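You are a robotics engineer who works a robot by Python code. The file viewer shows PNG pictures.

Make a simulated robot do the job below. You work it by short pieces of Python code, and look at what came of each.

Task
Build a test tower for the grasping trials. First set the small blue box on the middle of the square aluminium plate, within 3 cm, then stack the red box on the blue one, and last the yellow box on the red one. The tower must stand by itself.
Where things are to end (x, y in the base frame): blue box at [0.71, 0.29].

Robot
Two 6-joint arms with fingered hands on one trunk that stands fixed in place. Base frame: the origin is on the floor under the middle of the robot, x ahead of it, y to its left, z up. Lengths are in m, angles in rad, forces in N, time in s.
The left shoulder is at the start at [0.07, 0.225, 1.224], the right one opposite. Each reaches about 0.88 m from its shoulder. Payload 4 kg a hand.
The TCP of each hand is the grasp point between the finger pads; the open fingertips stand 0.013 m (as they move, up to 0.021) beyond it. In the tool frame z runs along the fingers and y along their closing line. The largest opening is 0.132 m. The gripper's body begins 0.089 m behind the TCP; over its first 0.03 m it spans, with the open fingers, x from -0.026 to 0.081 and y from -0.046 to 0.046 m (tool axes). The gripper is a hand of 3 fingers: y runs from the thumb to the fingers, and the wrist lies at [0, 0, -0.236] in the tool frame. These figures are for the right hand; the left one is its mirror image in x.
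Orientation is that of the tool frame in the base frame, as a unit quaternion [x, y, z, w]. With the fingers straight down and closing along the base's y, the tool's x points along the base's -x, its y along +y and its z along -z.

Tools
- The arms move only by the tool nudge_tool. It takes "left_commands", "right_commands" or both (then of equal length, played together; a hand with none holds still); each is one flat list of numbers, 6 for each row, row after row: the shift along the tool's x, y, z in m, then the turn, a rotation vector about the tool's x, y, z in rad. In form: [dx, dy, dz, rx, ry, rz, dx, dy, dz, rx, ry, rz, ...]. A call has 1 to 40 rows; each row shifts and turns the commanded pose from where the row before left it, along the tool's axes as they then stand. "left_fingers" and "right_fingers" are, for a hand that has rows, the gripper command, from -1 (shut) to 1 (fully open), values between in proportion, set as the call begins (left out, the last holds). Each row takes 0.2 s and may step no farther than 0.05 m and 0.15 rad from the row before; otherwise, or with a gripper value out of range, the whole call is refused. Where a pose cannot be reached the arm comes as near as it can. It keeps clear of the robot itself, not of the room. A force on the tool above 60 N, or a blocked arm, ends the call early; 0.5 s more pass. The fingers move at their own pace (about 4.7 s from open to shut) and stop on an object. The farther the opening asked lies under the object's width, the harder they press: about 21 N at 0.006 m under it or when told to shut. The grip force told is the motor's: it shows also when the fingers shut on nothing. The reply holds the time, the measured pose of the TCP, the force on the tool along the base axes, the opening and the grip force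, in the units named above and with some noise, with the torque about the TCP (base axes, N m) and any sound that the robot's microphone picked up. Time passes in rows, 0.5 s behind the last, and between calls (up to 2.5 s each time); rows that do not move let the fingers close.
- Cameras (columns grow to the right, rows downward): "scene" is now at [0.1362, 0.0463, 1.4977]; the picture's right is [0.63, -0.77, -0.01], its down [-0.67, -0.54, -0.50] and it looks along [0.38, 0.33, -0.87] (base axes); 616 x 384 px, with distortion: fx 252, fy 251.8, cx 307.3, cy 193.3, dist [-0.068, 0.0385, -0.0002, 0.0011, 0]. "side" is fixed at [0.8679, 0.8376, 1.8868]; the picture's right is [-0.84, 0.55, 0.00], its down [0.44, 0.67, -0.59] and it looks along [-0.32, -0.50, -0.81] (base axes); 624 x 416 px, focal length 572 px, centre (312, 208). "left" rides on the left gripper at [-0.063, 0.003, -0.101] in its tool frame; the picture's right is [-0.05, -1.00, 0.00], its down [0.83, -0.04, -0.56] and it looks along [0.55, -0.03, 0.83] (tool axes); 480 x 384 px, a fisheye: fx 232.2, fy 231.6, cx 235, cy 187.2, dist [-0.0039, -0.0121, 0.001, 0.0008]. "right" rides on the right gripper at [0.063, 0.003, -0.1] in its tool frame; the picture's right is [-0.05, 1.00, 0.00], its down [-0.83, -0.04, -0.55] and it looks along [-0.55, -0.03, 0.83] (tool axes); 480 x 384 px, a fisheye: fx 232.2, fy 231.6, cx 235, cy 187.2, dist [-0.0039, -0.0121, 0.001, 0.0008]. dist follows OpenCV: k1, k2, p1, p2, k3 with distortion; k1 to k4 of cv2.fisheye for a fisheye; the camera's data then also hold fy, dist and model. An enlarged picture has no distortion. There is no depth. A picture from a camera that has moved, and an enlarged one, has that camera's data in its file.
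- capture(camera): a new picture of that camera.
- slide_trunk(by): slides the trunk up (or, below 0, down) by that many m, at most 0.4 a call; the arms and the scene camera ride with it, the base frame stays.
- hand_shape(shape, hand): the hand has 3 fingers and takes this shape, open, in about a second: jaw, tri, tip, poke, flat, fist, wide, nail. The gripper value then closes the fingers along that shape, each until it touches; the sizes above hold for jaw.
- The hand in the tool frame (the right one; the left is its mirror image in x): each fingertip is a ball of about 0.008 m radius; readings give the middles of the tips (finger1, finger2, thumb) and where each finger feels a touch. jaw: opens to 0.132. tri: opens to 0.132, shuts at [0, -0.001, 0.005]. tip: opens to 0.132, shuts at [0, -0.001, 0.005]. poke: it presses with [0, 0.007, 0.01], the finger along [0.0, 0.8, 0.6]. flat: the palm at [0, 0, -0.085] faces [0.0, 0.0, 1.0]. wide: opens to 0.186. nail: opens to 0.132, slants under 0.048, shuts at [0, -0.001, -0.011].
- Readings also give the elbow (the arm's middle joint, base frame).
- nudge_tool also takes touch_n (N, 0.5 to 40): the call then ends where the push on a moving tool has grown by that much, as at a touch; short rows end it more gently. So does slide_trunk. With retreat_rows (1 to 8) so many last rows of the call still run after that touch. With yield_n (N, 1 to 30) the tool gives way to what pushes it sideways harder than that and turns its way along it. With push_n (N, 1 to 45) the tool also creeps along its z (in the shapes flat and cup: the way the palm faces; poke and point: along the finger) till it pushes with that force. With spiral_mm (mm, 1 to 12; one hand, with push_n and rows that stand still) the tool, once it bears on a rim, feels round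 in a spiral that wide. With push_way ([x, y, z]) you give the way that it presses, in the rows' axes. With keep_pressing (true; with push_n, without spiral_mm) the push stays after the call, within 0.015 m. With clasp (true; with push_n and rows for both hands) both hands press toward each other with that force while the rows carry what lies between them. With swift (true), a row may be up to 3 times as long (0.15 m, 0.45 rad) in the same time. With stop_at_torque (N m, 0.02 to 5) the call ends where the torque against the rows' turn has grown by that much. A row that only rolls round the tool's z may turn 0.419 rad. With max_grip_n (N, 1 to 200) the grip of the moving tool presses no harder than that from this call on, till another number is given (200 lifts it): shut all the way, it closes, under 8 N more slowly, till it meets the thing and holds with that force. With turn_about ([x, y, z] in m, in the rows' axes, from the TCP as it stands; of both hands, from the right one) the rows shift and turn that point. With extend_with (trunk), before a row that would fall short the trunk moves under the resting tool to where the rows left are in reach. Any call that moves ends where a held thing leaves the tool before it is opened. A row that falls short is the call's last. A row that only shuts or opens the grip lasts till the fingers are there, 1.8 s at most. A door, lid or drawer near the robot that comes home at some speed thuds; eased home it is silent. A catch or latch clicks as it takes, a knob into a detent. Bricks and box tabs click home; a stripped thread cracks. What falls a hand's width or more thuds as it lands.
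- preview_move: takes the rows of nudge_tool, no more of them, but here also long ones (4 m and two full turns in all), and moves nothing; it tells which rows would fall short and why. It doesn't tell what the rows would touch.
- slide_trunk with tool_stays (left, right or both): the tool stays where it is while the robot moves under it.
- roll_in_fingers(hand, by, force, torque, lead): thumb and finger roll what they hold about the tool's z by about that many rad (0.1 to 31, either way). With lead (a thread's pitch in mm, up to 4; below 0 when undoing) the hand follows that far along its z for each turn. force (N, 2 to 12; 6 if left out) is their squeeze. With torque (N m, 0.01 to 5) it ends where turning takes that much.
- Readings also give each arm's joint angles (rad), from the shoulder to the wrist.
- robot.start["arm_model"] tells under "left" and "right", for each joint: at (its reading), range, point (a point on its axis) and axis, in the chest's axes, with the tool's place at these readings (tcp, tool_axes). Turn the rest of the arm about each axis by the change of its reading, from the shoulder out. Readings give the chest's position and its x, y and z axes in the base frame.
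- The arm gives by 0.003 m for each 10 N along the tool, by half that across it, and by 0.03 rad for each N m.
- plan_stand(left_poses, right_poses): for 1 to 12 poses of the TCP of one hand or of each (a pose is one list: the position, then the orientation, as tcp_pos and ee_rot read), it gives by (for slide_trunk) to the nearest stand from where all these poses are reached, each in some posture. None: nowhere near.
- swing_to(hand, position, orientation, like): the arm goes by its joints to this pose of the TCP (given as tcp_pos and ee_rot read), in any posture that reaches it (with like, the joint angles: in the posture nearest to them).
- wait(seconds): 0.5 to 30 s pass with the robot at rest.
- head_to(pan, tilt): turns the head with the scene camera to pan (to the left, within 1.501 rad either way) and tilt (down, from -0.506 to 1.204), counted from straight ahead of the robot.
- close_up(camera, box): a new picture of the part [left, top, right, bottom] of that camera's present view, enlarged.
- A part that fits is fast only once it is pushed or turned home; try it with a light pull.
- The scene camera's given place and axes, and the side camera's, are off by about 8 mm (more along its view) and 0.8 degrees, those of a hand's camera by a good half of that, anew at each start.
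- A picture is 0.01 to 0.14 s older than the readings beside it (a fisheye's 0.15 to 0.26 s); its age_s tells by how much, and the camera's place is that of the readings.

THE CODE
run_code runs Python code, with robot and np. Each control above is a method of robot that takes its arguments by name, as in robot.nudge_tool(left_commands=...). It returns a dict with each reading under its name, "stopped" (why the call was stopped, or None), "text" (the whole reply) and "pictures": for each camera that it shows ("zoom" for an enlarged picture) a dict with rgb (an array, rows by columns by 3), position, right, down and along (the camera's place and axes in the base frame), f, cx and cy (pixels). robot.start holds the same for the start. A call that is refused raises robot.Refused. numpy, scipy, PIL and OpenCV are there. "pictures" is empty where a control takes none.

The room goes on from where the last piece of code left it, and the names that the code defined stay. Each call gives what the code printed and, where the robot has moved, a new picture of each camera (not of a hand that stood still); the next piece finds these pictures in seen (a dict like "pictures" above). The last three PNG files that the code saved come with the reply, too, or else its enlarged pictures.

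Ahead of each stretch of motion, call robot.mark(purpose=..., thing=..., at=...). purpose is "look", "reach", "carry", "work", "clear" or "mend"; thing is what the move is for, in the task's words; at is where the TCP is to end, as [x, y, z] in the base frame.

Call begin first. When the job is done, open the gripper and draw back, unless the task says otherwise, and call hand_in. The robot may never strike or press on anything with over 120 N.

Request:
begin()

```text
The code runs in /workdir/runs/start0.
time: 0.0
left_tcp_pos: [0.6585, 0.2254, 0.938]
left_ee_rot: [0.0, 1.0, 0.001, 0.0]
left_contact_force: [0.3, -0.1, 1.1]
left_wrist_torque: [-0.02, 0.0, 0.01]
left_gripper_width: 0.1319
left_grip_force: 0.0
left_shape: jaw
left_fingertips: [[-0.0123, 0.074, 0.0049], [0.0125, 0.0736, 0.0048], [0.0007, -0.0753, 0.0039]]
left_joint angles: [2.086, 0.0, 0.0, 1.168, 0.0, -0.901, 1.571]
left_elbow: [0.365, 0.2245, 1.3574]
right_tcp_pos: [0.6604, -0.2251, 0.9393]
right_ee_rot: [0.0, 1.0, 0.0, -0.001]
right_contact_force: [-0.4, 0.0, -0.3]
right_wrist_torque: [0.02, 0.04, 0.02]
right_gripper_width: 0.132
right_grip_force: 0.1
right_shape: jaw
right_fingertips: [[0.012, 0.074, 0.0055], [-0.0116, 0.0742, 0.0049], [-0.0003, -0.0749, 0.0038]]
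right_joint angles: [2.087, 0.0, 0.0, 1.168, 0.0, -0.902, -1.571]
right_elbow: [0.368, -0.224, 1.3577]
trunk travel left (down, up): [-0.757, 0.083]
chest position: [0.0239, 0.0008, 1.2244]
chest axes: [[0.9998, 0.0, -0.0194], [0.0, 1.0, 0.0], [0.0194, 0.0, 0.9998]]
head pan, tilt: [0.686, 1.031]
at 0 s; pictures: scene, right, left, side
```

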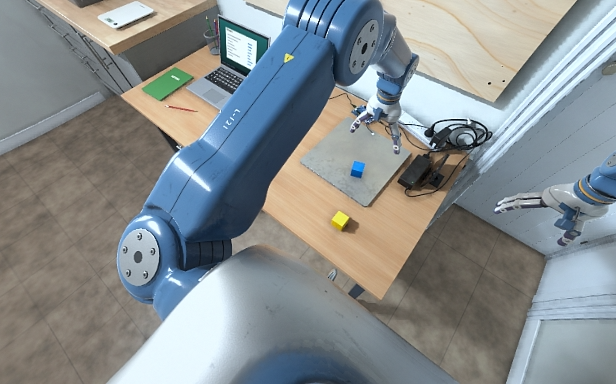

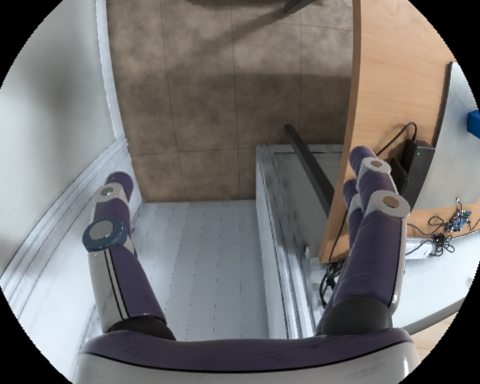

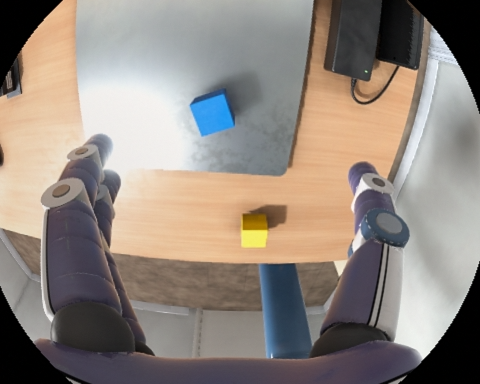

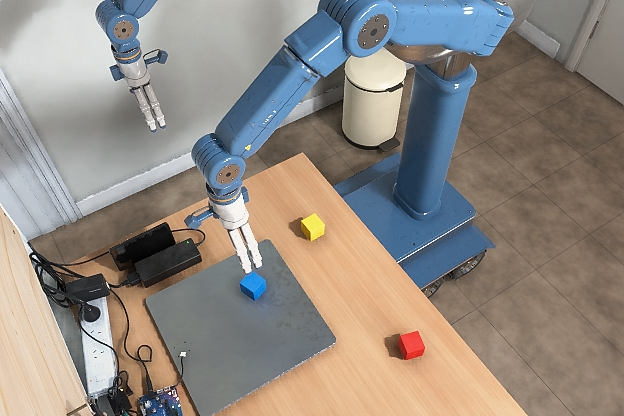

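```python
S=robot.start
print(S.keys())
for k,p in S['pictures'].items():
    print(k,{a:b for a,b in p.items() if a!='rgb'})
print(S['arm_model'])
z1=robot.close_up(camera='side',box=[215,255,295,315])
z2=robot.close_up(camera='side',box=[275,197,355,257])
z3=robot.close_up(camera='side',box=[370,315,450,375])
for z in (z1,z2,z3): print({a:(b if a!='rgb' else b.shape) for a,b in z['pictures']['zoom'].items()})
```

```text
dict_keys(['stopped', 'text', 'time', 'left_tcp_pos', 'left_ee_rot', 'left_contact_force', 'left_wrist_torque', 'left_gripper_width', 'left_grip_force', 'left_shape', 'left_fingertips', 'left_joint angles', 'left_elbow', 'right_tcp_pos', 'right_ee_rot', 'right_contact_force', 'right_wrist_torque', 'right_gripper_width', 'right_grip_force', 'right_shape', 'right_fingertips', 'right_joint angles', 'right_elbow', 'trunk travel left (down, up)', 'chest position', 'chest axes', 'head pan, tilt', 'pictures', 'arm_model'])
scene {'position': array([0.1362, 0.0463, 1.4977]), 'right': array([ 0.6328, -0.7742, -0.0122]), 'down': array([-0.6741, -0.543 , -0.5008]), 'along': array([ 0.3811,  0.3252, -0.8655]), 'f': 252.0, 'cx': 307.3, 'cy': 193.3, 'fy': 251.8, 'dist': array([-0.068 ,  0.0385, -0.0002,  0.0011,  0.    ]), 'model': 'radial', 'age_s': 0.02}
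right {'position': array([ 0.5966, -0.2219,  1.0395]), 'right': array([ 0.0534,  0.9985, -0.0013]), 'down': array([ 0.8328, -0.0438,  0.5518]), 'along': array([ 0.551 , -0.0306, -0.834 ]), 'f': 232.2, 'cx': 235.0, 'cy': 187.2, 'fy': 231.6, 'dist': array([-0.0039, -0.0121,  0.001 ,  0.0008]), 'model': 'fisheye', 'age_s': 0.198}
left {'position': array([0.7217, 0.2268, 1.0385]), 'right': array([ 5.100e-02, -9.987e-01, -2.000e-04]), 'down': array([-0.8294, -0.0425,  0.557 ]), 'along': array([-0.5564, -0.0283, -0.8305]), 'f': 232.2, 'cx': 235.0, 'cy': 187.2, 'fy': 231.6, 'dist': array([-0.0039, -0.0121,  0.001 ,  0.0008]), 'model': 'fisheye', 'age_s': 0.207}
side {'position': array([0.8679, 0.8376, 1.8868]), 'right': array([-0.8375,  0.5464,  0.    ]), 'down': array([ 0.44  ,  0.6745, -0.5928]), 'along': array([-0.3239, -0.4965, -0.8053]), 'f': 571.5, 'cx': 312.0, 'cy': 208.0, 'age_s': 0.089}
{'left': {'at': [2.08514, 0.00017, 0.0, 1.16693, 0.00052, -0.90111, 1.5701], 'range': [[-1.15192, 2.96706], [-0.40143, 2.56563], [0.0, 0.0], [0.03491, 2.51327], [-2.86234, 2.86234], [-2.00713, 2.00713], [-3.00197, 3.00197]], 'point': [[0.0463, 0.155, 0.0013], [0.0463, 0.225, 0.0013], [0.1296, 0.225, 0.0506], [0.3393, 0.225, 0.1396], [0.4389, 0.225, 0.1037], [0.6129, 0.225, -0.024], [0.6149, 0.225, -0.079]], 'axis': [[0.0, -1.0, 0.0], [-0.5088, 0.0, 0.8609], [0.0, 0.0, 0.0], [-0.0001, 1.0, 0.0], [-0.8062, 0.0, 0.5916], [0.0003, -1.0, 0.0004], [-0.0366, 0.0004, 0.9993]], 'slides': [False, False, False, False, False, False, False], 'tcp': [0.6216, 0.2249, -0.2602], 'tool_axes': [[-0.9993, 0.0003, -0.0366], [0.0003, 1.0, -0.0004], [0.0366, -0.0004, -0.9993]]}, 'right': {'at': [2.08741, 0.0, 0.0, 1.16763, 0.0, -0.90268, -1.5708], 'range': [[-1.15192, 2.96706], [-0.40143, 2.56563], [0.0, 0.0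], [0.03491, 2.51327], [-2.86234, 2.86234], [-2.00713, 2.00713], [-3.00197, 3.00197]], 'point': [[0.0463, -0.155, 0.0013], [0.0463, -0.225, 0.0013], [0.1295, -0.225, 0.0508], [0.3389, -0.225, 0.1403], [0.4386, -0.225, 0.1045], [0.6129, -0.225, -0.0229], [0.6149, -0.225, -0.0779]], 'axis': [[0.0, -1.0, 0.0], [0.5107, 0.0, -0.8597], [0.0, 0.0, 0.0], [0.0, 1.0, 0.0], [0.8071, 0.0, -0.5904], [0.0, -1.0, 0.0], [0.0366, 0.0, -0.9993]], 'slides': [False, False, False, False, False, False, False], 'tcp': [0.6215, -0.225, -0.2591], 'tool_axes': [[-0.9993, 0.0, -0.0366], [0.0, 1.0, 0.0], [0.0366, 0.0, -0.9993]]}}
{'position': array([0.8679, 0.8376, 1.8868]), 'right': array([-0.8375,  0.5464,  0.    ]), 'down': array([ 0.44  ,  0.6745, -0.5928]), 'along': array([-0.3239, -0.4965, -0.8053]), 'f': 3962.2, 'cx': 707.2, 'cy': -325.9, 'age_s': 0.089, 'rgb': (416, 624, 3)}
{'position': array([0.8679, 0.8376, 1.8868]), 'right': array([-0.8375,  0.5464,  0.    ]), 'down': array([ 0.44  ,  0.6745, -0.5928]), 'along': array([-0.3239, -0.4965, -0.8053]), 'f': 3962.2, 'cx': 291.2, 'cy': 76.3, 'age_s': 0.089, 'rgb': (416, 624, 3)}
{'position': array([0.8679, 0.8376, 1.8868]), 'right': array([-0.8375,  0.5464,  0.    ]), 'down': array([ 0.44  ,  0.6745, -0.5928]), 'along': array([-0.3239, -0.4965, -0.8053]), 'f': 3962.2, 'cx': -367.5, 'cy': -741.9, 'age_s': 0.089, 'rgb': (416, 624, 3)}
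at 0 s; pictures: 002_zoom.png, 003_zoom.png, 004_zoom.png
```

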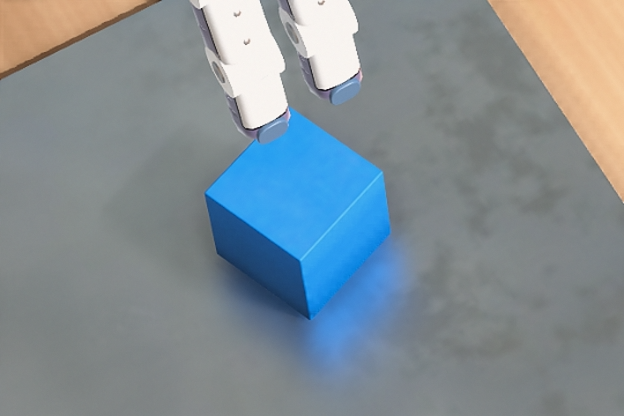

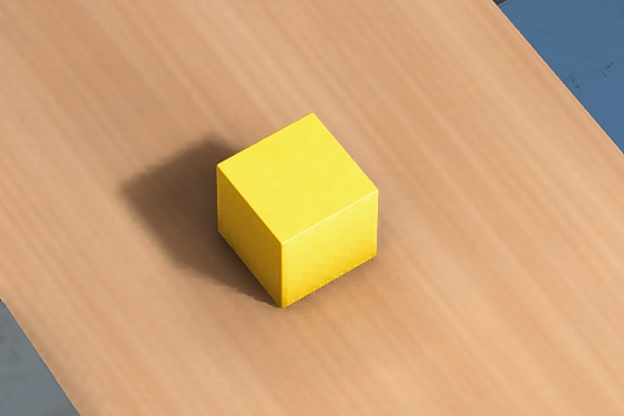

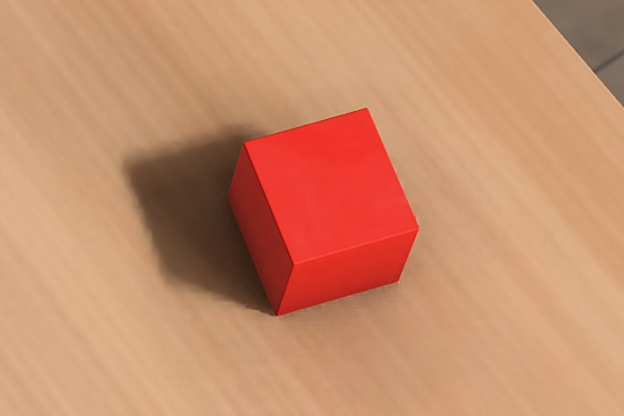

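```python
zs={'b':z1['pictures']['zoom'],'y':z2['pictures']['zoom'],'r':z3['pictures']['zoom']}
l1=robot.close_up(camera='left',box=[165,80,261,144])['pictures']['zoom']
l2=robot.close_up(camera='left',box=[206,198,302,262])['pictures']['zoom']
s1=robot.close_up(camera='scene',box=[290,140,440,240])['pictures']['zoom']
for z in (l1,l2,s1): print({a:(b if a!='rgb' else b.shape) for a,b in z.items()})
```

```text
{'position': array([0.7217, 0.2268, 1.0385]), 'right': array([ 5.100e-02, -9.987e-01, -2.000e-04]), 'down': array([-0.8294, -0.0425,  0.557 ]), 'along': array([-0.5564, -0.0283, -0.8305]), 'f': 1046.7, 'cx': 352.7, 'cy': 610.0, 'age_s': 0.207, 'rgb': (480, 480, 3)}
{'position': array([0.7217, 0.2268, 1.0385]), 'right': array([ 5.100e-02, -9.987e-01, -2.000e-04]), 'down': array([-0.8294, -0.0425,  0.557 ]), 'along': array([-0.5564, -0.0283, -0.8305]), 'f': 1094.4, 'cx': 142.2, 'cy': 25.4, 'age_s': 0.207, 'rgb': (480, 480, 3)}
{'position': array([0.1362, 0.0463, 1.4977]), 'right': array([ 0.6328, -0.7742, -0.0122]), 'down': array([-0.6741, -0.543 , -0.5008]), 'along': array([ 0.3811,  0.3252, -0.8655]), 'f': 952.6, 'cx': 85.7, 'cy': 205.1, 'age_s': 0.02, 'rgb': (385, 616, 3)}
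at 0 s; pictures: 005_zoom.png, 006_zoom.png, 007_zoom.png
```

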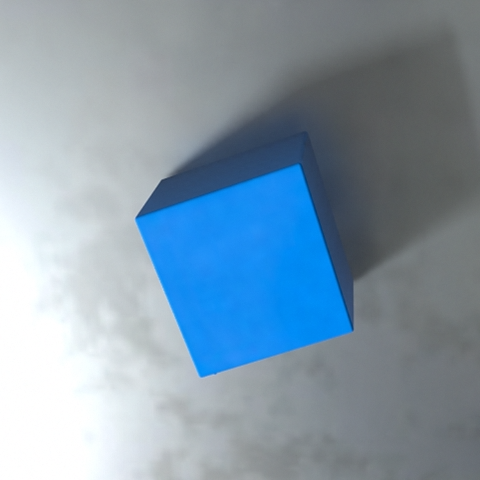

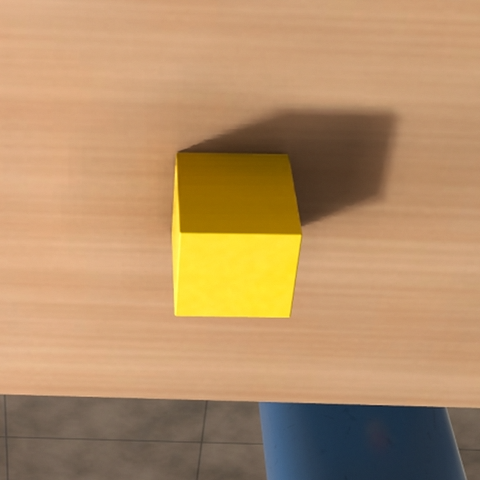

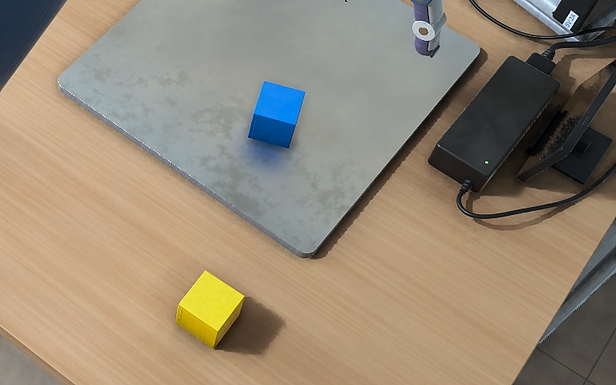

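```python
from scipy.optimize import least_squares
from scipy.spatial.transform import Rotation as R
import cv2
def ray(c,u,v):
    if c.get('model')=='fisheye':
        K=np.array([[c['f'],0,c['cx']],[0,c['fy'],c['cy']],[0,0,1]])
        x,y=cv2.fisheye.undistortPoints(np.array([[[u,v]]],float),K,np.array(c['dist']))[0,0]
    elif c.get('model')=='radial':
        K=np.array([[c['f'],0,c['cx']],[0,c['fy'],c['cy']],[0,0,1]])
        x,y=cv2.undistortPoints(np.array([[[u,v]]],float),K,np.array(c['dist']))[0,0]
    else:
        x,y=(u-c['cx'])/c['f'],(v-c['cy'])/c['f']
    d=c['right']*x+c['down']*y+c['along']
    return np.array(c['position']),d/np.linalg.norm(d)
def onz(c,u,v,z):
    o,d=ray(c,u,v); return o+d*(z-o[2])/d[2]
def tri(obs):
    A=np.zeros((3,3));b=np.zeros(3)
    rs=[ray(*o) for o in obs]
    for o,d in rs:
        M=np.eye(3)-np.outer(d,d);A+=M;b+=M@o
    p=np.linalg.solve(A,b)
    return p,[np.linalg.norm(np.cross(p-o,d)) for o,d in rs]
np.set_printoptions(precision=4,suppress=True)
tops={'b':[(zs['b'],[(206,194),(293,108),(383,171),(301,261)]),(l1,[(136,218),(301,163),(353,331),(201,377)]),(s1,[(264,82),(305,91),(296,124),(254,113)])],
'y':[(zs['y'],[(217,165),(313,113),(378,190),(282,243)]),(l2,[(181,233),(301,234),(290,317),(175,316)]),(s1,[(206,270),(244,296),(218,331),(180,304)])]}
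for k,v in tops.items():
    p,e=tri([(c,*np.mean(px,0)) for c,px in v]);print(k,p,e)
    for c,px in v:
        P=np.array([onz(c,*q,p[2]) for q in px]);print(P[:,:2].tolist() and P[:,:2].round(4).tolist(),np.linalg.norm(P-np.roll(P,1,0),axis=1))
P=np.array([onz(zs['r'],*q,0.79) for q in [(245,143),(366,108),(419,228),(294,264)]]);print(P,np.linalg.norm(P-np.roll(P,1,0),axis=1))
pl=robot.close_up(camera='side',box=[120,225,360,416])['pictures']['zoom']
sc=robot.close_up(camera='scene',box=[280,90,470,215])['pictures']['zoom']
```

```text
b [0.6455 0.2485 0.7807] [np.float64(0.005323934118339707), np.float64(0.0011573276245982625), np.float64(0.004736064464869446)]
[[0.6672, 0.24], [0.6287, 0.2278], [0.6162, 0.2634], [0.6538, 0.277]] [0.0394 0.0404 0.0378 0.04  ]
[[0.6581, 0.275], [0.6723, 0.2363], [0.6334, 0.2223], [0.6193, 0.2608]] [0.0413 0.0413 0.0413 0.0411]
[[0.66, 0.2699], [0.6751, 0.2344], [0.6384, 0.2205], [0.6246, 0.2572]] [0.0376 0.0386 0.0393 0.0392]
y [0.4452 0.1824 0.7747] [np.float64(0.00698540146799258), np.float64(0.0022786766930711685), np.float64(0.00553547879451805)]
[[0.4625, 0.1697], [0.4229, 0.1693], [0.4221, 0.2085], [0.4614, 0.2089]] [0.0392 0.0396 0.0392 0.0393]
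[[0.4626, 0.2007], [0.4642, 0.1608], [0.4237, 0.1593], [0.4222, 0.1999]] [0.0405 0.0399 0.0405 0.0406]
[[0.4692, 0.1991], [0.4695, 0.1606], [0.4305, 0.1593], [0.4303, 0.1975]] [0.0389 0.0385 0.039  0.0382]
[[0.4525 0.5319 0.79  ]
 [0.4156 0.5428 0.79  ]
 [0.4266 0.5803 0.79  ]
 [0.464  0.569  0.79  ]] [0.0389 0.0386 0.0392 0.0391]
at 0 s; pictures: 008_zoom.png, 009_zoom.png
```

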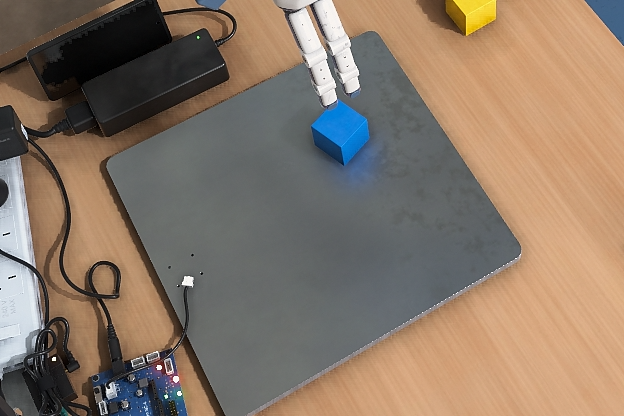

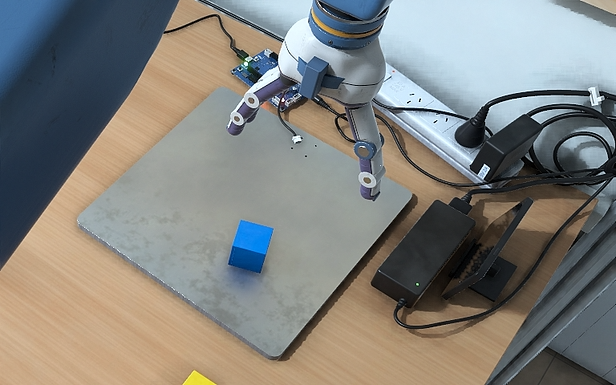

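```python
for c,px in [(pl,[(103,160),(375,28),(523,252)]),(sc,[(74,219),(222,85),(415,193),(276,358)])]:
    P=np.array([onz(c,*q,0.742) for q in px]);print(P, (P[0]+P[2])/2,np.linalg.norm(P-np.roll(P,1,0),axis=1))
def proj(c,P,d=np.zeros(6)):
    Rm=R.from_rotvec(d[3:]).as_matrix()@np.array([c['right'],c['down'],c['along']]).T
    q=(np.atleast_2d(P)-c['position']-d[:3])@Rm
    if c.get('model')=='fisheye':
        K=np.array([[c['f'],0,c['cx']],[0,c['fy'],c['cy']],[0,0,1]])
        return cv2.fisheye.projectPoints(q.reshape(-1,1,3),np.zeros(3),np.zeros(3),K,np.array(c['dist']))[0][:,0]
    return np.c_[c['f']*q[:,0]/q[:,2]+c['cx'],c['f']*q[:,1]/q[:,2]+c['cy']]
Rt=R.from_quat(S['left_ee_rot']);tips=Rt.apply(S['left_fingertips'])+S['left_tcp_pos']
print(tips)
print(proj(zs['b'],tips),proj(sc,tips),proj(S['pictures']['left'],tips))
a=robot.close_up(camera='left',box=[60,120,160,220])['pictures']['zoom']
b=robot.close_up(camera='left',box=[320,130,420,230])['pictures']['zoom']
print(proj(a,tips),proj(b,tips))
```

```text
[[0.8575 0.1369 0.742 ]
 [0.5423 0.1498 0.742 ]
 [0.5544 0.4538 0.742 ]] [0.706  0.2954 0.742 ] [0.4386 0.3155 0.3043]
[[0.5602 0.4455 0.742 ]
 [0.8695 0.4352 0.742 ]
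 [0.8626 0.1343 0.742 ]
 [0.5531 0.1439 0.742 ]] [0.7114 0.2899 0.742 ] [0.3017 0.3095 0.301  0.3096]
[[0.6708 0.2994 0.9332]
 [0.646  0.299  0.9333]
 [0.6578 0.1501 0.9339]]
[[ 242.1116   90.6456]
 [ 319.0873   47.3491]
 [  34.824  -296.6312]] [[244.8249 108.2536]
 [231.4618 122.2865]
 [368.3971 186.3682]] [[100.7984 152.4488]
 [110.4354 189.0755]
 [358.3262 183.8854]]
[[ 240.435   187.2305]
 [ 287.84    320.1263]
 [1160.4351  301.8153]] [[-733.242   149.9298]
 [-688.0518  276.6167]
 [ 143.7756  259.1612]]
at 0 s; pictures: 010_zoom.png, 011_zoom.png
```

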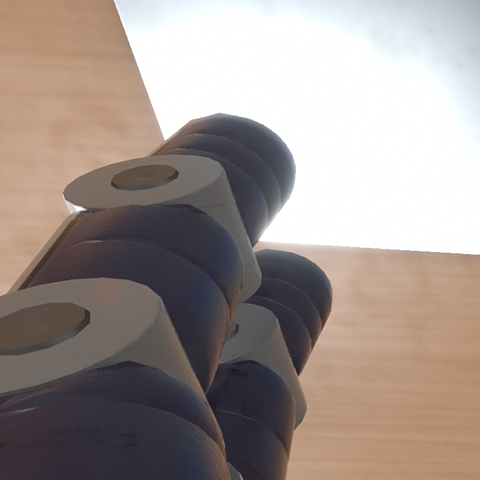

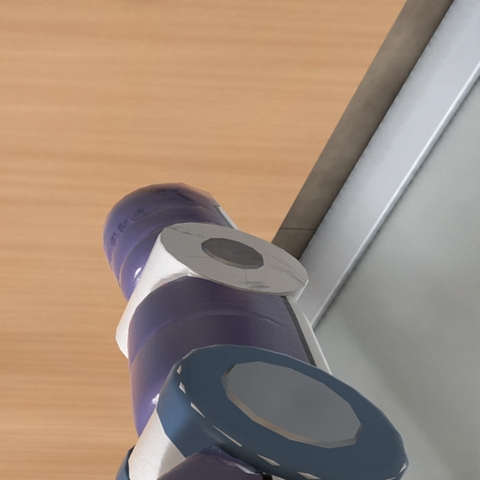

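```python
def corner(cx,cy,yaw,s,z,i):
    sx,sy=i
    c,sn=np.cos(yaw),np.sin(yaw)
    return np.array([cx+(c*sx-sn*sy)*s/2,cy+(sn*sx+c*sy)*s/2,z])
# (cube, cam dict, cam id, (sx,sy), top?, px, sigma)
O=[]
def add(k,c,cid,lst,sig=1.5):
    for i,t,px in lst:O.append((k,c,cid,i,t,np.array(px,float),sig))
add('b',zs['b'],0,[((1,-1),1,(206,194)),((-1,-1),1,(293,108)),((-1,1),1,(383,171)),((1,1),1,(301,261)),((1,-1),0,(217,253)),((1,1),0,(311,320)),((-1,1),0,(391,233))])
add('b',l1,1,[((1,1),1,(136,218)),((1,-1),1,(301,163)),((-1,-1),1,(353,331)),((-1,1),1,(201,377)),((1,1),0,(162,180)),((1,-1),0,(305,131))])
add('b',s1,2,[((1,1),1,(264,82)),((1,-1),1,(305,91)),((-1,-1),1,(296,124)),((-1,1),1,(254,113)),((-1,1),0,(248,137)),((-1,-1),0,(289,148))],1)
add('y',zs['y'],0,[((1,-1),1,(217,165)),((-1,-1),1,(313,113)),((-1,1),1,(378,190)),((1,1),1,(282,243)),((1,-1),0,(218,232)),((1,1),0,(283,309)),((-1,1),0,(377,256))])
add('y',l2,1,[((1,1),1,(181,233)),((1,-1),1,(301,234)),((-1,-1),1,(290,317)),((-1,1),1,(175,316)),((1,1),0,(177,153)),((1,-1),0,(288,154))])
add('y',s1,2,[((1,1),1,(206,270)),((1,-1),1,(244,296)),((-1,-1),1,(218,331)),((-1,1),1,(180,304)),((-1,1),0,(176,322)),((-1,-1),0,(213,349))],1)
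add('r',zs['r'],0,[((1,-1),1,(245,143)),((-1,-1),1,(366,108)),((-1,1),1,(419,228)),((1,1),1,(294,264)),((1,-1),0,(228,196)),((1,1),0,(276,316)),((-1,1),0,(398,281))])
anch=[(zs['b'],0,tips[0],(262,115),6),(zs['b'],0,tips[1],(335,75),6),(sc,2,tips[2],(369,190),2),(sc,2,tips[1],(234,127),2)]
def unpack(x):
    cams=x[:18].reshape(3,6); cubes={k:x[18+5*i:23+5*i] for i,k in enumerate('byr')}
    return cams,cubes,x[33],x[34]
extra=[]
def res(x):
    cams,cubes,zt,zp=unpack(x);r=[]
    for k,c,cid,i,t,px,sig in O:
        cx,cy,yaw,s,h=cubes[k]; z=(zp if k=='b' else zt)+t*h
        r+=list((proj(c,corner(cx,cy,yaw,s,z,i),cams[cid])[0]-px)/sig)
    for c,cid,P,px,sig in anch: r+=list((proj(c,P,cams[cid])[0]-px)/sig)
    for cid,f in enumerate([1,.55,1]):
        r+=list(cams[cid,:3]/(.006*f))+list(cams[cid,3:]/(np.radians(.5)*f))
    return np.array(r)
x0=np.r_[np.zeros(18),.645,.248,.35,.04,.04,.445,.18,0,.04,.04,.43,.55,-.3,.04,.04,.735,.742]
sol=least_squares(res,x0,x_scale=0.01);print(unpack(sol.x),np.abs(sol.fun).max())
print(np.sqrt(np.diag(np.linalg.inv(sol.jac.T@sol.jac)))[18:])
```

```text
(array([[-0.0014, -0.0036, -0.0031, -0.0046,  0.0026,  0.0086],
       [-0.0037, -0.0003, -0.0005, -0.0027,  0.0036, -0.002 ],
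       [-0.0044, -0.0008,  0.0076,  0.0031, -0.0011,  0.0011]]), {'b': array([0.6445, 0.2469, 0.3477, 0.0394, 0.0389]), 'y': array([0.4463, 0.181 , 0.0269, 0.0392, 0.0397]), 'r': array([ 0.4352,  0.5418, -0.2853,  0.0393,  0.0394])}, np.float64(0.7431065255582258), np.float64(0.7523669202556834)) 2.658887422927023
[0.0011 0.0012 0.0055 0.0003 0.0007 0.0015 0.0015 0.0067 0.0003 0.0005
 0.0019 0.0018 0.0078 0.0003 0.0009 0.0024 0.0021]
at 0 s; pictures: none, as the robot has not moved
```

```python
cams,cubes,zt,zp=unpack(sol.x)
R0=R.from_quat([0,1,0,0])
def ori(yaw,lean=0):  # lean>0: fingers point away from the robot
    return R.from_rotvec([0,0,yaw])*R.from_rotvec([0,-lean,0])*R0
print(ori(0,.3).apply([0,0,1]))
def rows_from(p0,r0,poses):
    out=[];p=np.array(p0,float);r=r0
    for p1,r1 in poses:
        out+=list(r.inv().apply(np.array(p1)-p))+list((r.inv()*r1).as_rotvec());p=np.array(p1,float);r=r1
    return [float(v) for v in out]
p0=np.array(S['left_tcp_pos']);r0=R.from_quat(S['left_ee_rot'])
for lean in (0,.15,.25,.35):
    poses=[([.6445,.247,.778],ori(.348,lean)),([.71,.29,.778],ori(0,lean)),([.71,.29,.88],ori(0,lean)),([.435,.542,.768],ori(-.285,lean)),([.71,.29,.82],ori(0,lean)),([.446,.181,.768],ori(.027,lean)),([.71,.29,.86],ori(0,lean))]
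    print(lean,robot.plan_stand(left_poses=[list(p)+list(map(float,r.as_quat())) for p,r in poses])['text'])
    print(robot.preview_move(left_commands=rows_from(p0,r0,poses))['text'])
```

```text
[ 0.2955  0.     -0.9553]
0 by: None
left hand would fall short: row 2, 3, 5, 7 (row 2: the arm is stretched; short by 0.038 m and 0.175 rad; the last pose is in reach with the trunk moved by -0.1 m; with extend_with the robot looks for a place from which the rows are in reach)
left fingertips at the last pose, as now bent (base frame): [[0.722, 0.363, 0.856], [0.698, 0.363, 0.856], [0.71, 0.214, 0.857]]
0.15 by: None
left hand would fall short: row 6, 7 (row 6: the arm can't take that pose from this posture; short by 0.056 m and 0.0 rad; another posture of the arm reaches the last pose; with extend_with the robot looks for a place from which the rows are in reach)
left fingertips at the last pose, as now bent (base frame): [[0.722, 0.363, 0.858], [0.699, 0.363, 0.854], [0.71, 0.214, 0.858]]
0.25 by: None
every row is in reach
left fingertips at the last pose, as now bent (base frame): [[0.722, 0.363, 0.859], [0.699, 0.363, 0.853], [0.71, 0.214, 0.857]]
0.35 by: 0.0
every row is in reach
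left fingertips at the last pose, as now bent (base frame): [[0.723, 0.363, 0.861], [0.7, 0.363, 0.852], [0.711, 0.214, 0.858]]
at 0 s; pictures: scene, side
```

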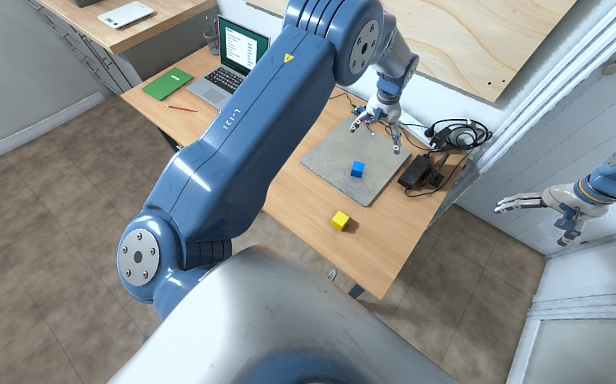

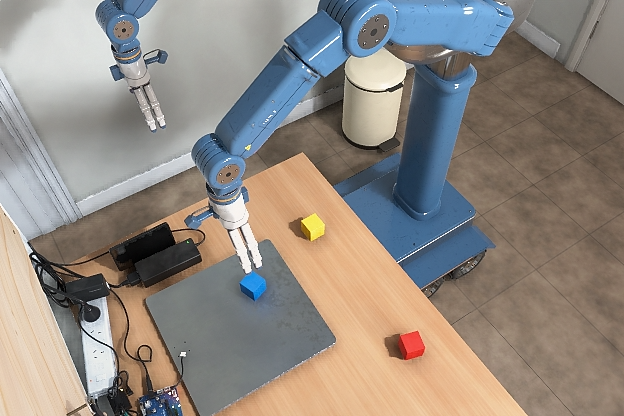

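```python
from scipy.spatial.transform import Slerp
LEAN=.35
last=S
def cur(): return np.array(last['left_tcp_pos']),R.from_quat(last['left_ee_rot'])
def fing(w): return float(np.clip(2*w/.132-1,-1,1))
def path(pts,r1,step=.03,rad=.04,turn=(0,1),nmin=3):
    p0,r0=cur();P=[p0]+[np.array(p,float) for p in pts]
    D=[P[0]]
    for i in range(1,len(P)-1):
        a,b,c=P[i-1],P[i],P[i+1]
        la,lc=np.linalg.norm(a-b),np.linalg.norm(c-b)
        A=b+(a-b)/la*min(rad,la*.5);C=b+(c-b)/lc*min(rad*1.5,lc*.5)
        D+=[(1-t)**2*A+2*t*(1-t)*b+t*t*C for t in np.linspace(0,1,15)]
    D=np.array(D+[P[-1]]);s=np.r_[0,np.cumsum(np.linalg.norm(np.diff(D,axis=0),axis=1))]
    ang=(r0.inv()*r1).magnitude()
    n=int(max(nmin,np.ceil(1.5*s[-1]/step),np.ceil(1.5*ang/.09/(turn[1]-turn[0]))))
    t=np.arange(1,n+1)/n;u=3*t**2-2*t**3
    sl=Slerp([0,1],R.concatenate([r0,r1]))
    poses=[([np.interp(x*s[-1],s,D[:,k]) for k in range(3)],sl(np.clip((x-turn[0])/(turn[1]-turn[0]),0,1))) for x in u]
    return rows_from(p0,r0,poses)
def show(r):
    for k in ['stopped','time','left_tcp_pos','left_ee_rot','left_contact_force','left_wrist_torque','left_gripper_width','left_grip_force','left_fingertips','chest position']:print(k,r.get(k))
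def go(rows,**kw):
    global last
    last=robot.nudge_tool(left_commands=rows,**kw)
    print('\n'.join(l for l in last['text'].splitlines() if not l.startswith('right_')))
    return last
rb=ori(cubes['b'][2],LEAN)
gb=np.array([cubes['b'][0],cubes['b'][1],.773])-rb.apply([0,0,.008])
pre=gb+[0,0,.07]
rows=path([pre],rb,nmin=10)
print(len(rows)//6,robot.preview_move(left_commands=rows)['text'])
robot.mark(purpose='reach',thing='blue box',at=[float(v) for v in gb])
go(rows,left_fingers=fing(.075))
print(pre,rb.as_quat())
```

```text
10 every row is in reach
left fingertips at the last pose, as now bent (base frame): [[0.629, 0.319, 0.851], [0.607, 0.312, 0.843], [0.668, 0.175, 0.848]]
time: 3.0
left_tcp_pos: [0.6414, 0.2451, 0.8505]
left_ee_rot: [-0.168, 0.971, 0.026, 0.165]
left_contact_force: [0.0, 0.2, 0.2]
left_wrist_torque: [0.0, -0.01, -0.01]
left_gripper_width: 0.0741
left_grip_force: 0.0
left_shape: jaw
left_fingertips: [[-0.0118, 0.0449, 0.0046], [0.0121, 0.0453, 0.0051], [-0.0002, -0.0474, 0.0042]]
left_joint angles: [2.065, -0.014, 0.0, 1.566, -0.586, -0.192, 2.487]
left_elbow: [0.3686, 0.2225, 1.3514]
left joints allow a turn about the tool's z of: [5.411, -0.524]
trunk travel left (down, up): [-0.757, 0.083]
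chest position: [0.0236, 0.0001, 1.2231]
chest axes: [[0.9998, 0.0, -0.0193], [0.0, 1.0, -0.0001], [0.0193, 0.0001, 0.9998]]
head pan, tilt: [0.686, 1.031]
[0.6419 0.246  0.8505] [-0.1703  0.9699  0.0301  0.1715]
at 3 s; pictures: scene, left, side
```

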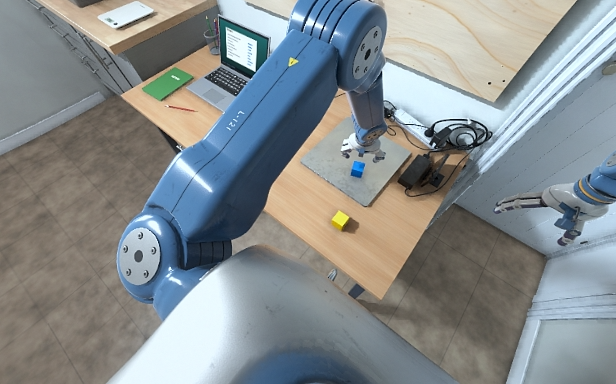

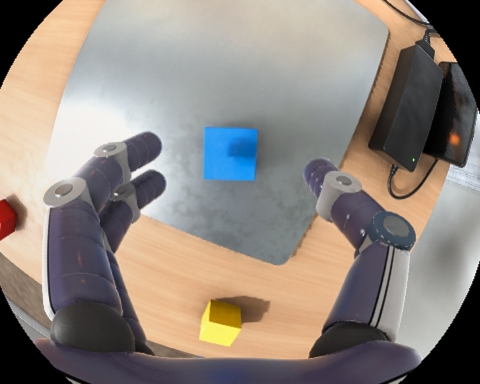

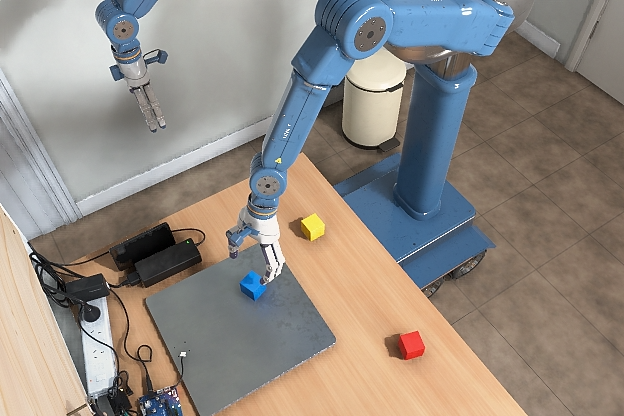

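```python
l3=robot.close_up(camera='left',box=[181,104,281,204])['pictures']['zoom']
l4=robot.close_up(camera='left',box=[181,282,261,362])['pictures']['zoom']
s2=robot.close_up(camera='side',box=[215,245,305,305])['pictures']['zoom']
p,r=cur();tips2=r.apply(last['left_fingertips'])+p
print(proj(s2,tips2,cams[0]))
cx,cy,yaw,s,h=cubes['b']
print([proj(l3,corner(cx,cy,yaw,s,zp+h,i),cams[1])[0] for i in [(1,1),(1,-1),(-1,-1),(-1,1)]])
```

```text
[[335.7496 256.5584]
 [387.1337 219.1521]
 [131.7924  74.3292]]
[array([132.1328, 109.4288]), array([375.3191, 119.9297]), array([359.4387, 356.9313]), array([129.6897, 348.7128])]
at 3 s; pictures: 024_zoom.png, 025_zoom.png, 026_zoom.png
```

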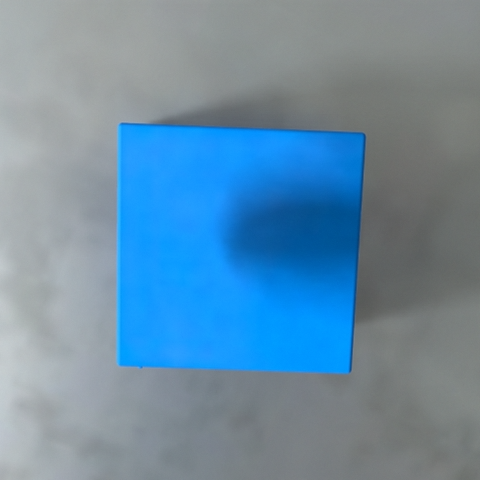

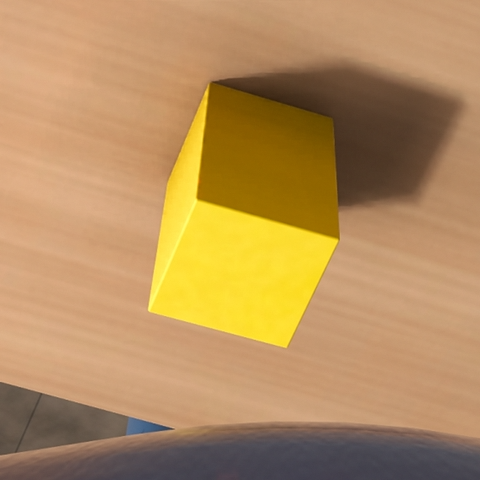

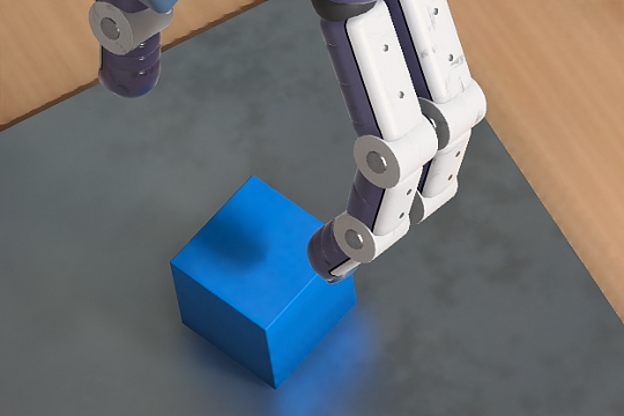

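```python
def projc(c,P,d=np.zeros(6)):  # offsets in camera axes
    M=np.array([c['right'],c['down'],c['along']]).T
    return proj(c,P,np.r_[M@d[:3],M@d[3:]])
add('b',l3,1,[((1,1),1,(119,122)),((1,-1),1,(366,132)),((-1,-1),1,(351,374)),((-1,1),1,(118,366))],4)
add('y',l4,1,[((1,1),1,(198,199)),((1,-1),1,(340,239)),((-1,-1),1,(288,348)),((-1,1),1,(148,311)),((1,1),0,(210,81)),((1,-1),0,(333,117))],3)
anch+=[(s2,0,tips2[0],(335,253),4),(s2,0,tips2[2],(130,70),4)]
def res(x):
    cams,cubes,zt,zp=unpack(x);r=[]
    for k,c,cid,i,t,px,sig in O:
        cx,cy,yaw,s,h=cubes[k]; z=(zp if k=='b' else zt)+t*h
        r+=list((projc(c,corner(cx,cy,yaw,s,z,i),cams[cid])[0]-px)/sig)
    for c,cid,P,px,sig in anch: r+=list((projc(c,P,cams[cid])[0]-px)/sig)
    for cid,f in enumerate([1,.55,1]):
        r+=list(cams[cid,:3]/(np.array([.005,.005,.008])*f))+list(cams[cid,3:]/(np.radians(.5)*f))
    return np.array(r)
anch+=[(a,1,tips[0],(232,177),10),(a,1,tips[1],(275,305),10),(b,1,tips[2],(162,243),10)]
sol=least_squares(res,x0,x_scale=0.01);print(unpack(sol.x),np.abs(sol.fun).max())
print(np.sqrt(np.diag(np.linalg.inv(sol.jac.T@sol.jac)))[18:]);print(sol.fun[-36:])
cams,cubes,zt,zp=unpack(sol.x)
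```

```text
(array([[-0.0016, -0.0006,  0.0052,  0.0054, -0.0043, -0.0079],
       [-0.0001,  0.0007,  0.0052, -0.008 ,  0.0026,  0.0021],
       [-0.0017, -0.0012, -0.0117, -0.0007, -0.0039, -0.0005]]), {'b': array([0.6437, 0.2467, 0.3491, 0.0394, 0.039 ]), 'y': array([0.4451, 0.1804, 0.0276, 0.0394, 0.0397]), 'r': array([ 0.4337,  0.5417, -0.2844,  0.0394,  0.0395])}, np.float64(0.7405239157747084), np.float64(0.7498763823800911)) 2.63421702944701
[0.0005 0.0006 0.0052 0.0002 0.0007 0.0012 0.001  0.0061 0.0003 0.0005
 0.0016 0.0015 0.0075 0.0003 0.0009 0.0017 0.0014]
[-0.4406 -0.4131  0.3344 -0.8978  0.1284 -0.4264  0.1357 -0.5987 -0.3572
  0.3774 -0.0898  0.5065 -1.8507 -0.5751 -0.8226  0.6393 -0.2168  0.5169
 -0.3135 -0.1262  0.6443  0.6132 -0.4977 -0.9105 -0.0237  0.2463  1.1893
 -1.6712  0.5414  0.4418 -0.343  -0.244  -1.4615 -0.0785 -0.444  -0.0531]
at 3 s; pictures: none, as the robot has not moved
```

```python
TIP=np.array([0,-.0008,.0046])
gb=np.array([cubes['b'][0],cubes['b'][1],.7715])-rb.apply(TIP)
go(path([gb],rb,nmin=6))
go([0.]*6,left_fingers=-1,max_grip_n=12)
print(gb)
```

```text
time: 4.7
left_tcp_pos: [0.6445, 0.2472, 0.8006]
left_ee_rot: [-0.169, 0.969, 0.064, 0.17]
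left_contact_force: [-1.9, -3.5, 48.6]
left_wrist_torque: [1.83, 1.33, 0.18]
left_gripper_width: 0.073
left_grip_force: 0.0
left_shape: jaw
left_fingertips: [[-0.0118, 0.0449, 0.0046], [0.0117, 0.046, 0.001], [-0.0002, -0.0474, 0.0042]]
left_touch: [-, [0.016, 0.0465, 0.0106], -]
left_joint angles: [1.894, -0.042, 0.0, 1.414, -0.867, -0.237, 2.786]
left_elbow: [0.3837, 0.2114, 1.2985]
left joints allow a turn about the tool's z of: [5.76, -0.349]
trunk travel left (down, up): [-0.757, 0.083]
chest position: [0.0173, -0.0047, 1.2237]
chest axes: [[0.9999, 0.0, -0.0129], [0.0001, 1.0, 0.0033], [0.0129, -0.0033, 0.9999]]
head pan, tilt: [0.686, 1.031]
time: 9.8
left_tcp_pos: [0.6444, 0.2495, 0.801]
left_ee_rot: [-0.168, 0.969, 0.064, 0.168]
left_contact_force: [-1.7, 1.9, 44.6]
left_mean force: [-1.35, -0.14, 45.22]
left_wrist_torque: [1.73, 1.24, 0.03]
left_gripper_width: 0.0133
left_grip_force: 2.5
left_shape: jaw
left_fingertips: [[-0.0121, 0.0026, 0.0057], [0.0122, 0.0454, -0.0001], [0.0, -0.0054, 0.0031]]
left_touch: [-, [0.0156, 0.0438, 0.0094], -]
left_joint angles: [1.892, -0.04, 0.0, 1.414, -0.866, -0.237, 2.779]
left_elbow: [0.3836, 0.2136, 1.2975]
left joints allow a turn about the tool's z of: [5.76, -0.349]
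trunk travel left (down, up): [-0.757, 0.083]
chest position: [0.0169, -0.0032, 1.2234]
chest axes: [[0.9999, 0.0, -0.0132], [0.0001, 1.0, 0.0024], [0.0132, -0.0024, 0.9999]]
head pan, tilt: [0.686, 1.031]
[0.642  0.2469 0.7758]
at 10 s; pictures: scene, right, left, side
```

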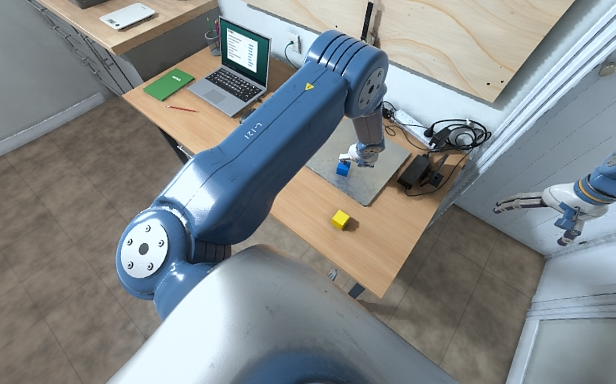

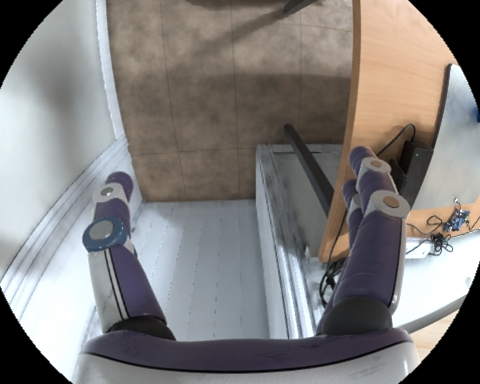

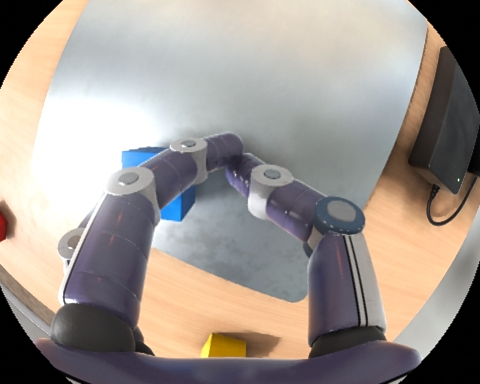

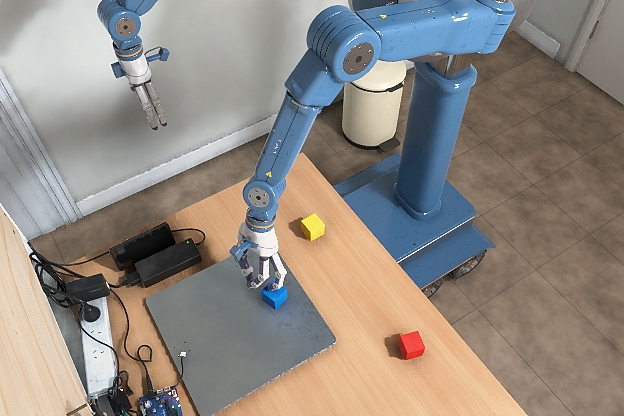

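```python
s3=robot.close_up(camera='side',box=[230,262,320,322])['pictures']['zoom']
c3=robot.close_up(camera='scene',box=[310,140,390,190])['pictures']['zoom']
l5=robot.close_up(camera='left',box=[100,120,220,240])['pictures']['zoom']
```

```text
at 13 s; pictures: 030_zoom.png, 031_zoom.png, 032_zoom.png
```

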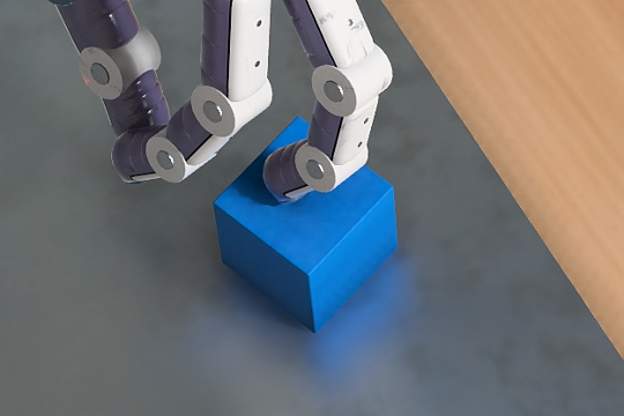

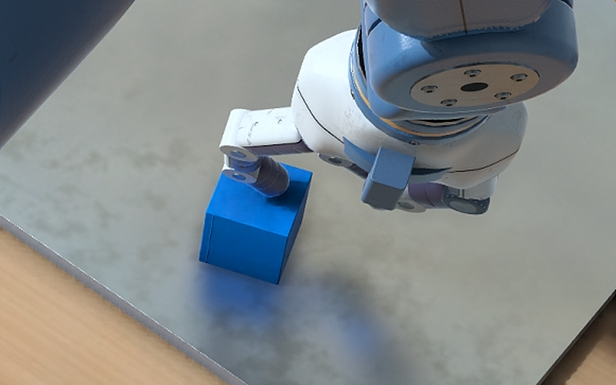

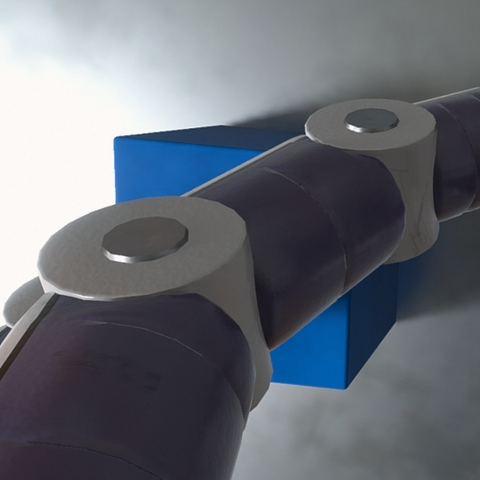

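```python
def fitcube(obs,x0,z=None,s=.0395,h=.0395):
    def f(x):
        zz=x[3] if z is None else z
        return np.concatenate([(projc(c,corner(x[0],x[1],x[2],s,zz+t*h,i),cams[cid])[0]-px) for c,cid,lst in obs for i,t,px in lst])
    so=least_squares(f,x0 if z is None else x0[:3],x_scale=.01);return so.x,np.abs(so.fun).max()
o1=(s3,0,[((1,-1),1,(214,202)),((-1,-1),1,(299,116)),((-1,1),1,(394,186)),((1,1),1,(308,275)),((1,-1),0,(222,262)),((1,1),0,(315,334)),((-1,1),0,(398,246))])
o2=(c3,2,[((1,-1),1,(312,173)),((-1,1),1,(206,211)),((-1,1),0,(198,261)),((-1,-1),0,(278,284))])
o3=(l5,1,[((1,1),1,(114,137)),((-1,-1),1,(346,390))])
for o in (o1,o2,o3):print(fitcube([o],[.62,.28,.35],zp))
xb,_=fitcube([o1],[.62,.28,.35],zp)
real=last
last=dict(last);last['left_tcp_pos']=gb;last['left_ee_rot']=rb.as_quat()   # the commanded pose
rb=ori(xb[2],LEAN)
gb2=np.array([xb[0],xb[1],.7715])-rb.apply(TIP)
rows=path([gb+[0,0,.06],gb2+[0,0,.06]],rb,rad=.02,turn=(.5,1),nmin=11)
robot.mark(purpose='mend',thing='blue box',at=[float(v) for v in gb2])
go(rows,left_fingers=fing(.078));print(gb2)
```

```text
(array([0.6156, 0.2901, 0.3126]), np.float64(0.8171124525424602))
(array([0.6148, 0.2902, 0.314 ]), np.float64(1.006180041638487))
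(array([0.6163, 0.2913, 0.3087]), np.float64(0.5077090012302392))
time: 16.9
left_tcp_pos: [0.6137, 0.2897, 0.8371]
left_ee_rot: [-0.158, 0.973, 0.029, 0.168]
left_contact_force: [-0.3, 0.1, 0.7]
left_wrist_torque: [-0.02, -0.02, -0.01]
left_gripper_width: 0.0785
left_grip_force: 0.0
left_shape: jaw
left_fingertips: [[-0.0122, 0.0468, 0.0051], [0.0122, 0.0465, 0.0046], [0.0001, -0.0481, 0.0047]]
left_joint angles: [2.07, 0.122, 0.0, 1.665, -1.236, -0.136, 2.986]
left_elbow: [0.3681, 0.2638, 1.3497]
left joints allow a turn about the tool's z of: [5.934, -0.175]
trunk travel left (down, up): [-0.757, 0.083]
chest position: [0.0236, 0.0005, 1.2235]
chest axes: [[0.9998, 0.0, -0.0192], [0.0, 1.0, 0.0], [0.0192, 0.0, 0.9998]]
head pan, tilt: [0.686, 1.031]
[0.6138 0.2904 0.7758]
at 17 s; pictures: scene, right, left, side
```

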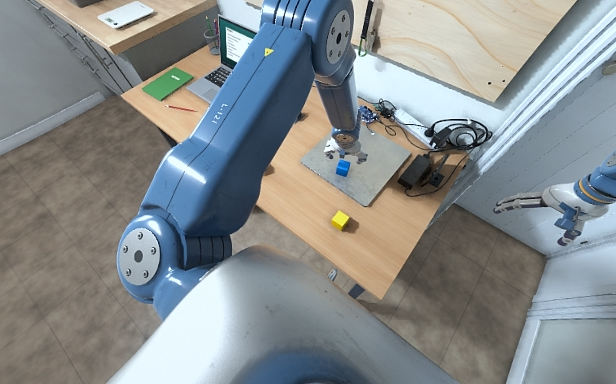

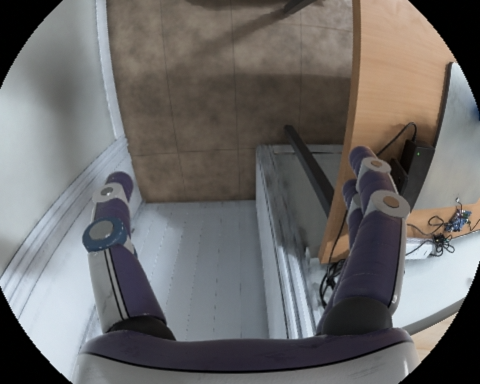

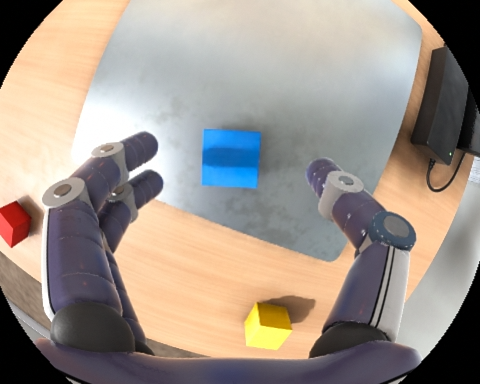

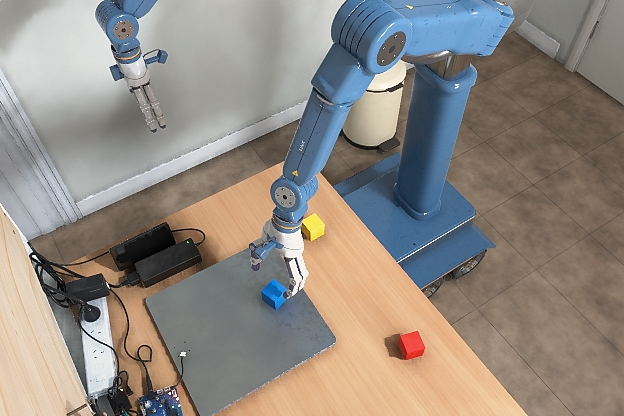

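```python
AM=S['arm_model']['left']
def fk(q,chest=None):
    ch=chest or last
    p=np.array(AM['tcp']);M=np.array(AM['tool_axes']).T
    for j in reversed(range(7)):
        ax=np.array(AM['axis'][j])
        if np.linalg.norm(ax)<.5: continue
        Rj=R.from_rotvec(ax/np.linalg.norm(ax)*(q[j]-AM['at'][j])).as_matrix();o=np.array(AM['point'][j])
        p=o+Rj@(p-o);M=Rj@M
    C=np.array(ch['chest axes']).T
    return np.array(ch['chest position'])+C@p,R.from_matrix(C@M)
for st in (S,last):
    p,r=fk(st['left_joint angles'],st);print(p,r.as_quat(),st['left_tcp_pos'],st['left_ee_rot'])
rows=path([gb2],rb,nmin=6);print(robot.preview_move(left_commands=rows)['text'])
l6=robot.close_up(camera='left',box=[181,108,281,208])['pictures']['zoom']
print([projc(l6,corner(*xb,.0395,zp+.0395,i),cams[1])[0] for i in [(1,1),(1,-1),(-1,-1),(-1,1)]])
```

```text
[0.6402 0.2257 0.9524] [-0.0001  1.      0.      0.0086] [0.6585, 0.2254, 0.938] [0.0, 1.0, 0.001, 0.0]
[0.5978 0.2908 0.8501] [-0.1581  0.9708  0.0278  0.1781] [0.6137, 0.2897, 0.8371] [-0.158, 0.973, 0.029, 0.168]
every row is in reach
left fingertips at the last pose, as now bent (base frame): [[0.614, 0.34, 0.776], [0.593, 0.333, 0.767], [0.632, 0.246, 0.772]]
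[array([129.0225, 116.3954]), array([397.0281, 132.1027]), array([374.5465, 390.2975]), array([122.3891, 377.3756])]
at 17 s; pictures: scene, side, 036_zoom.png
```

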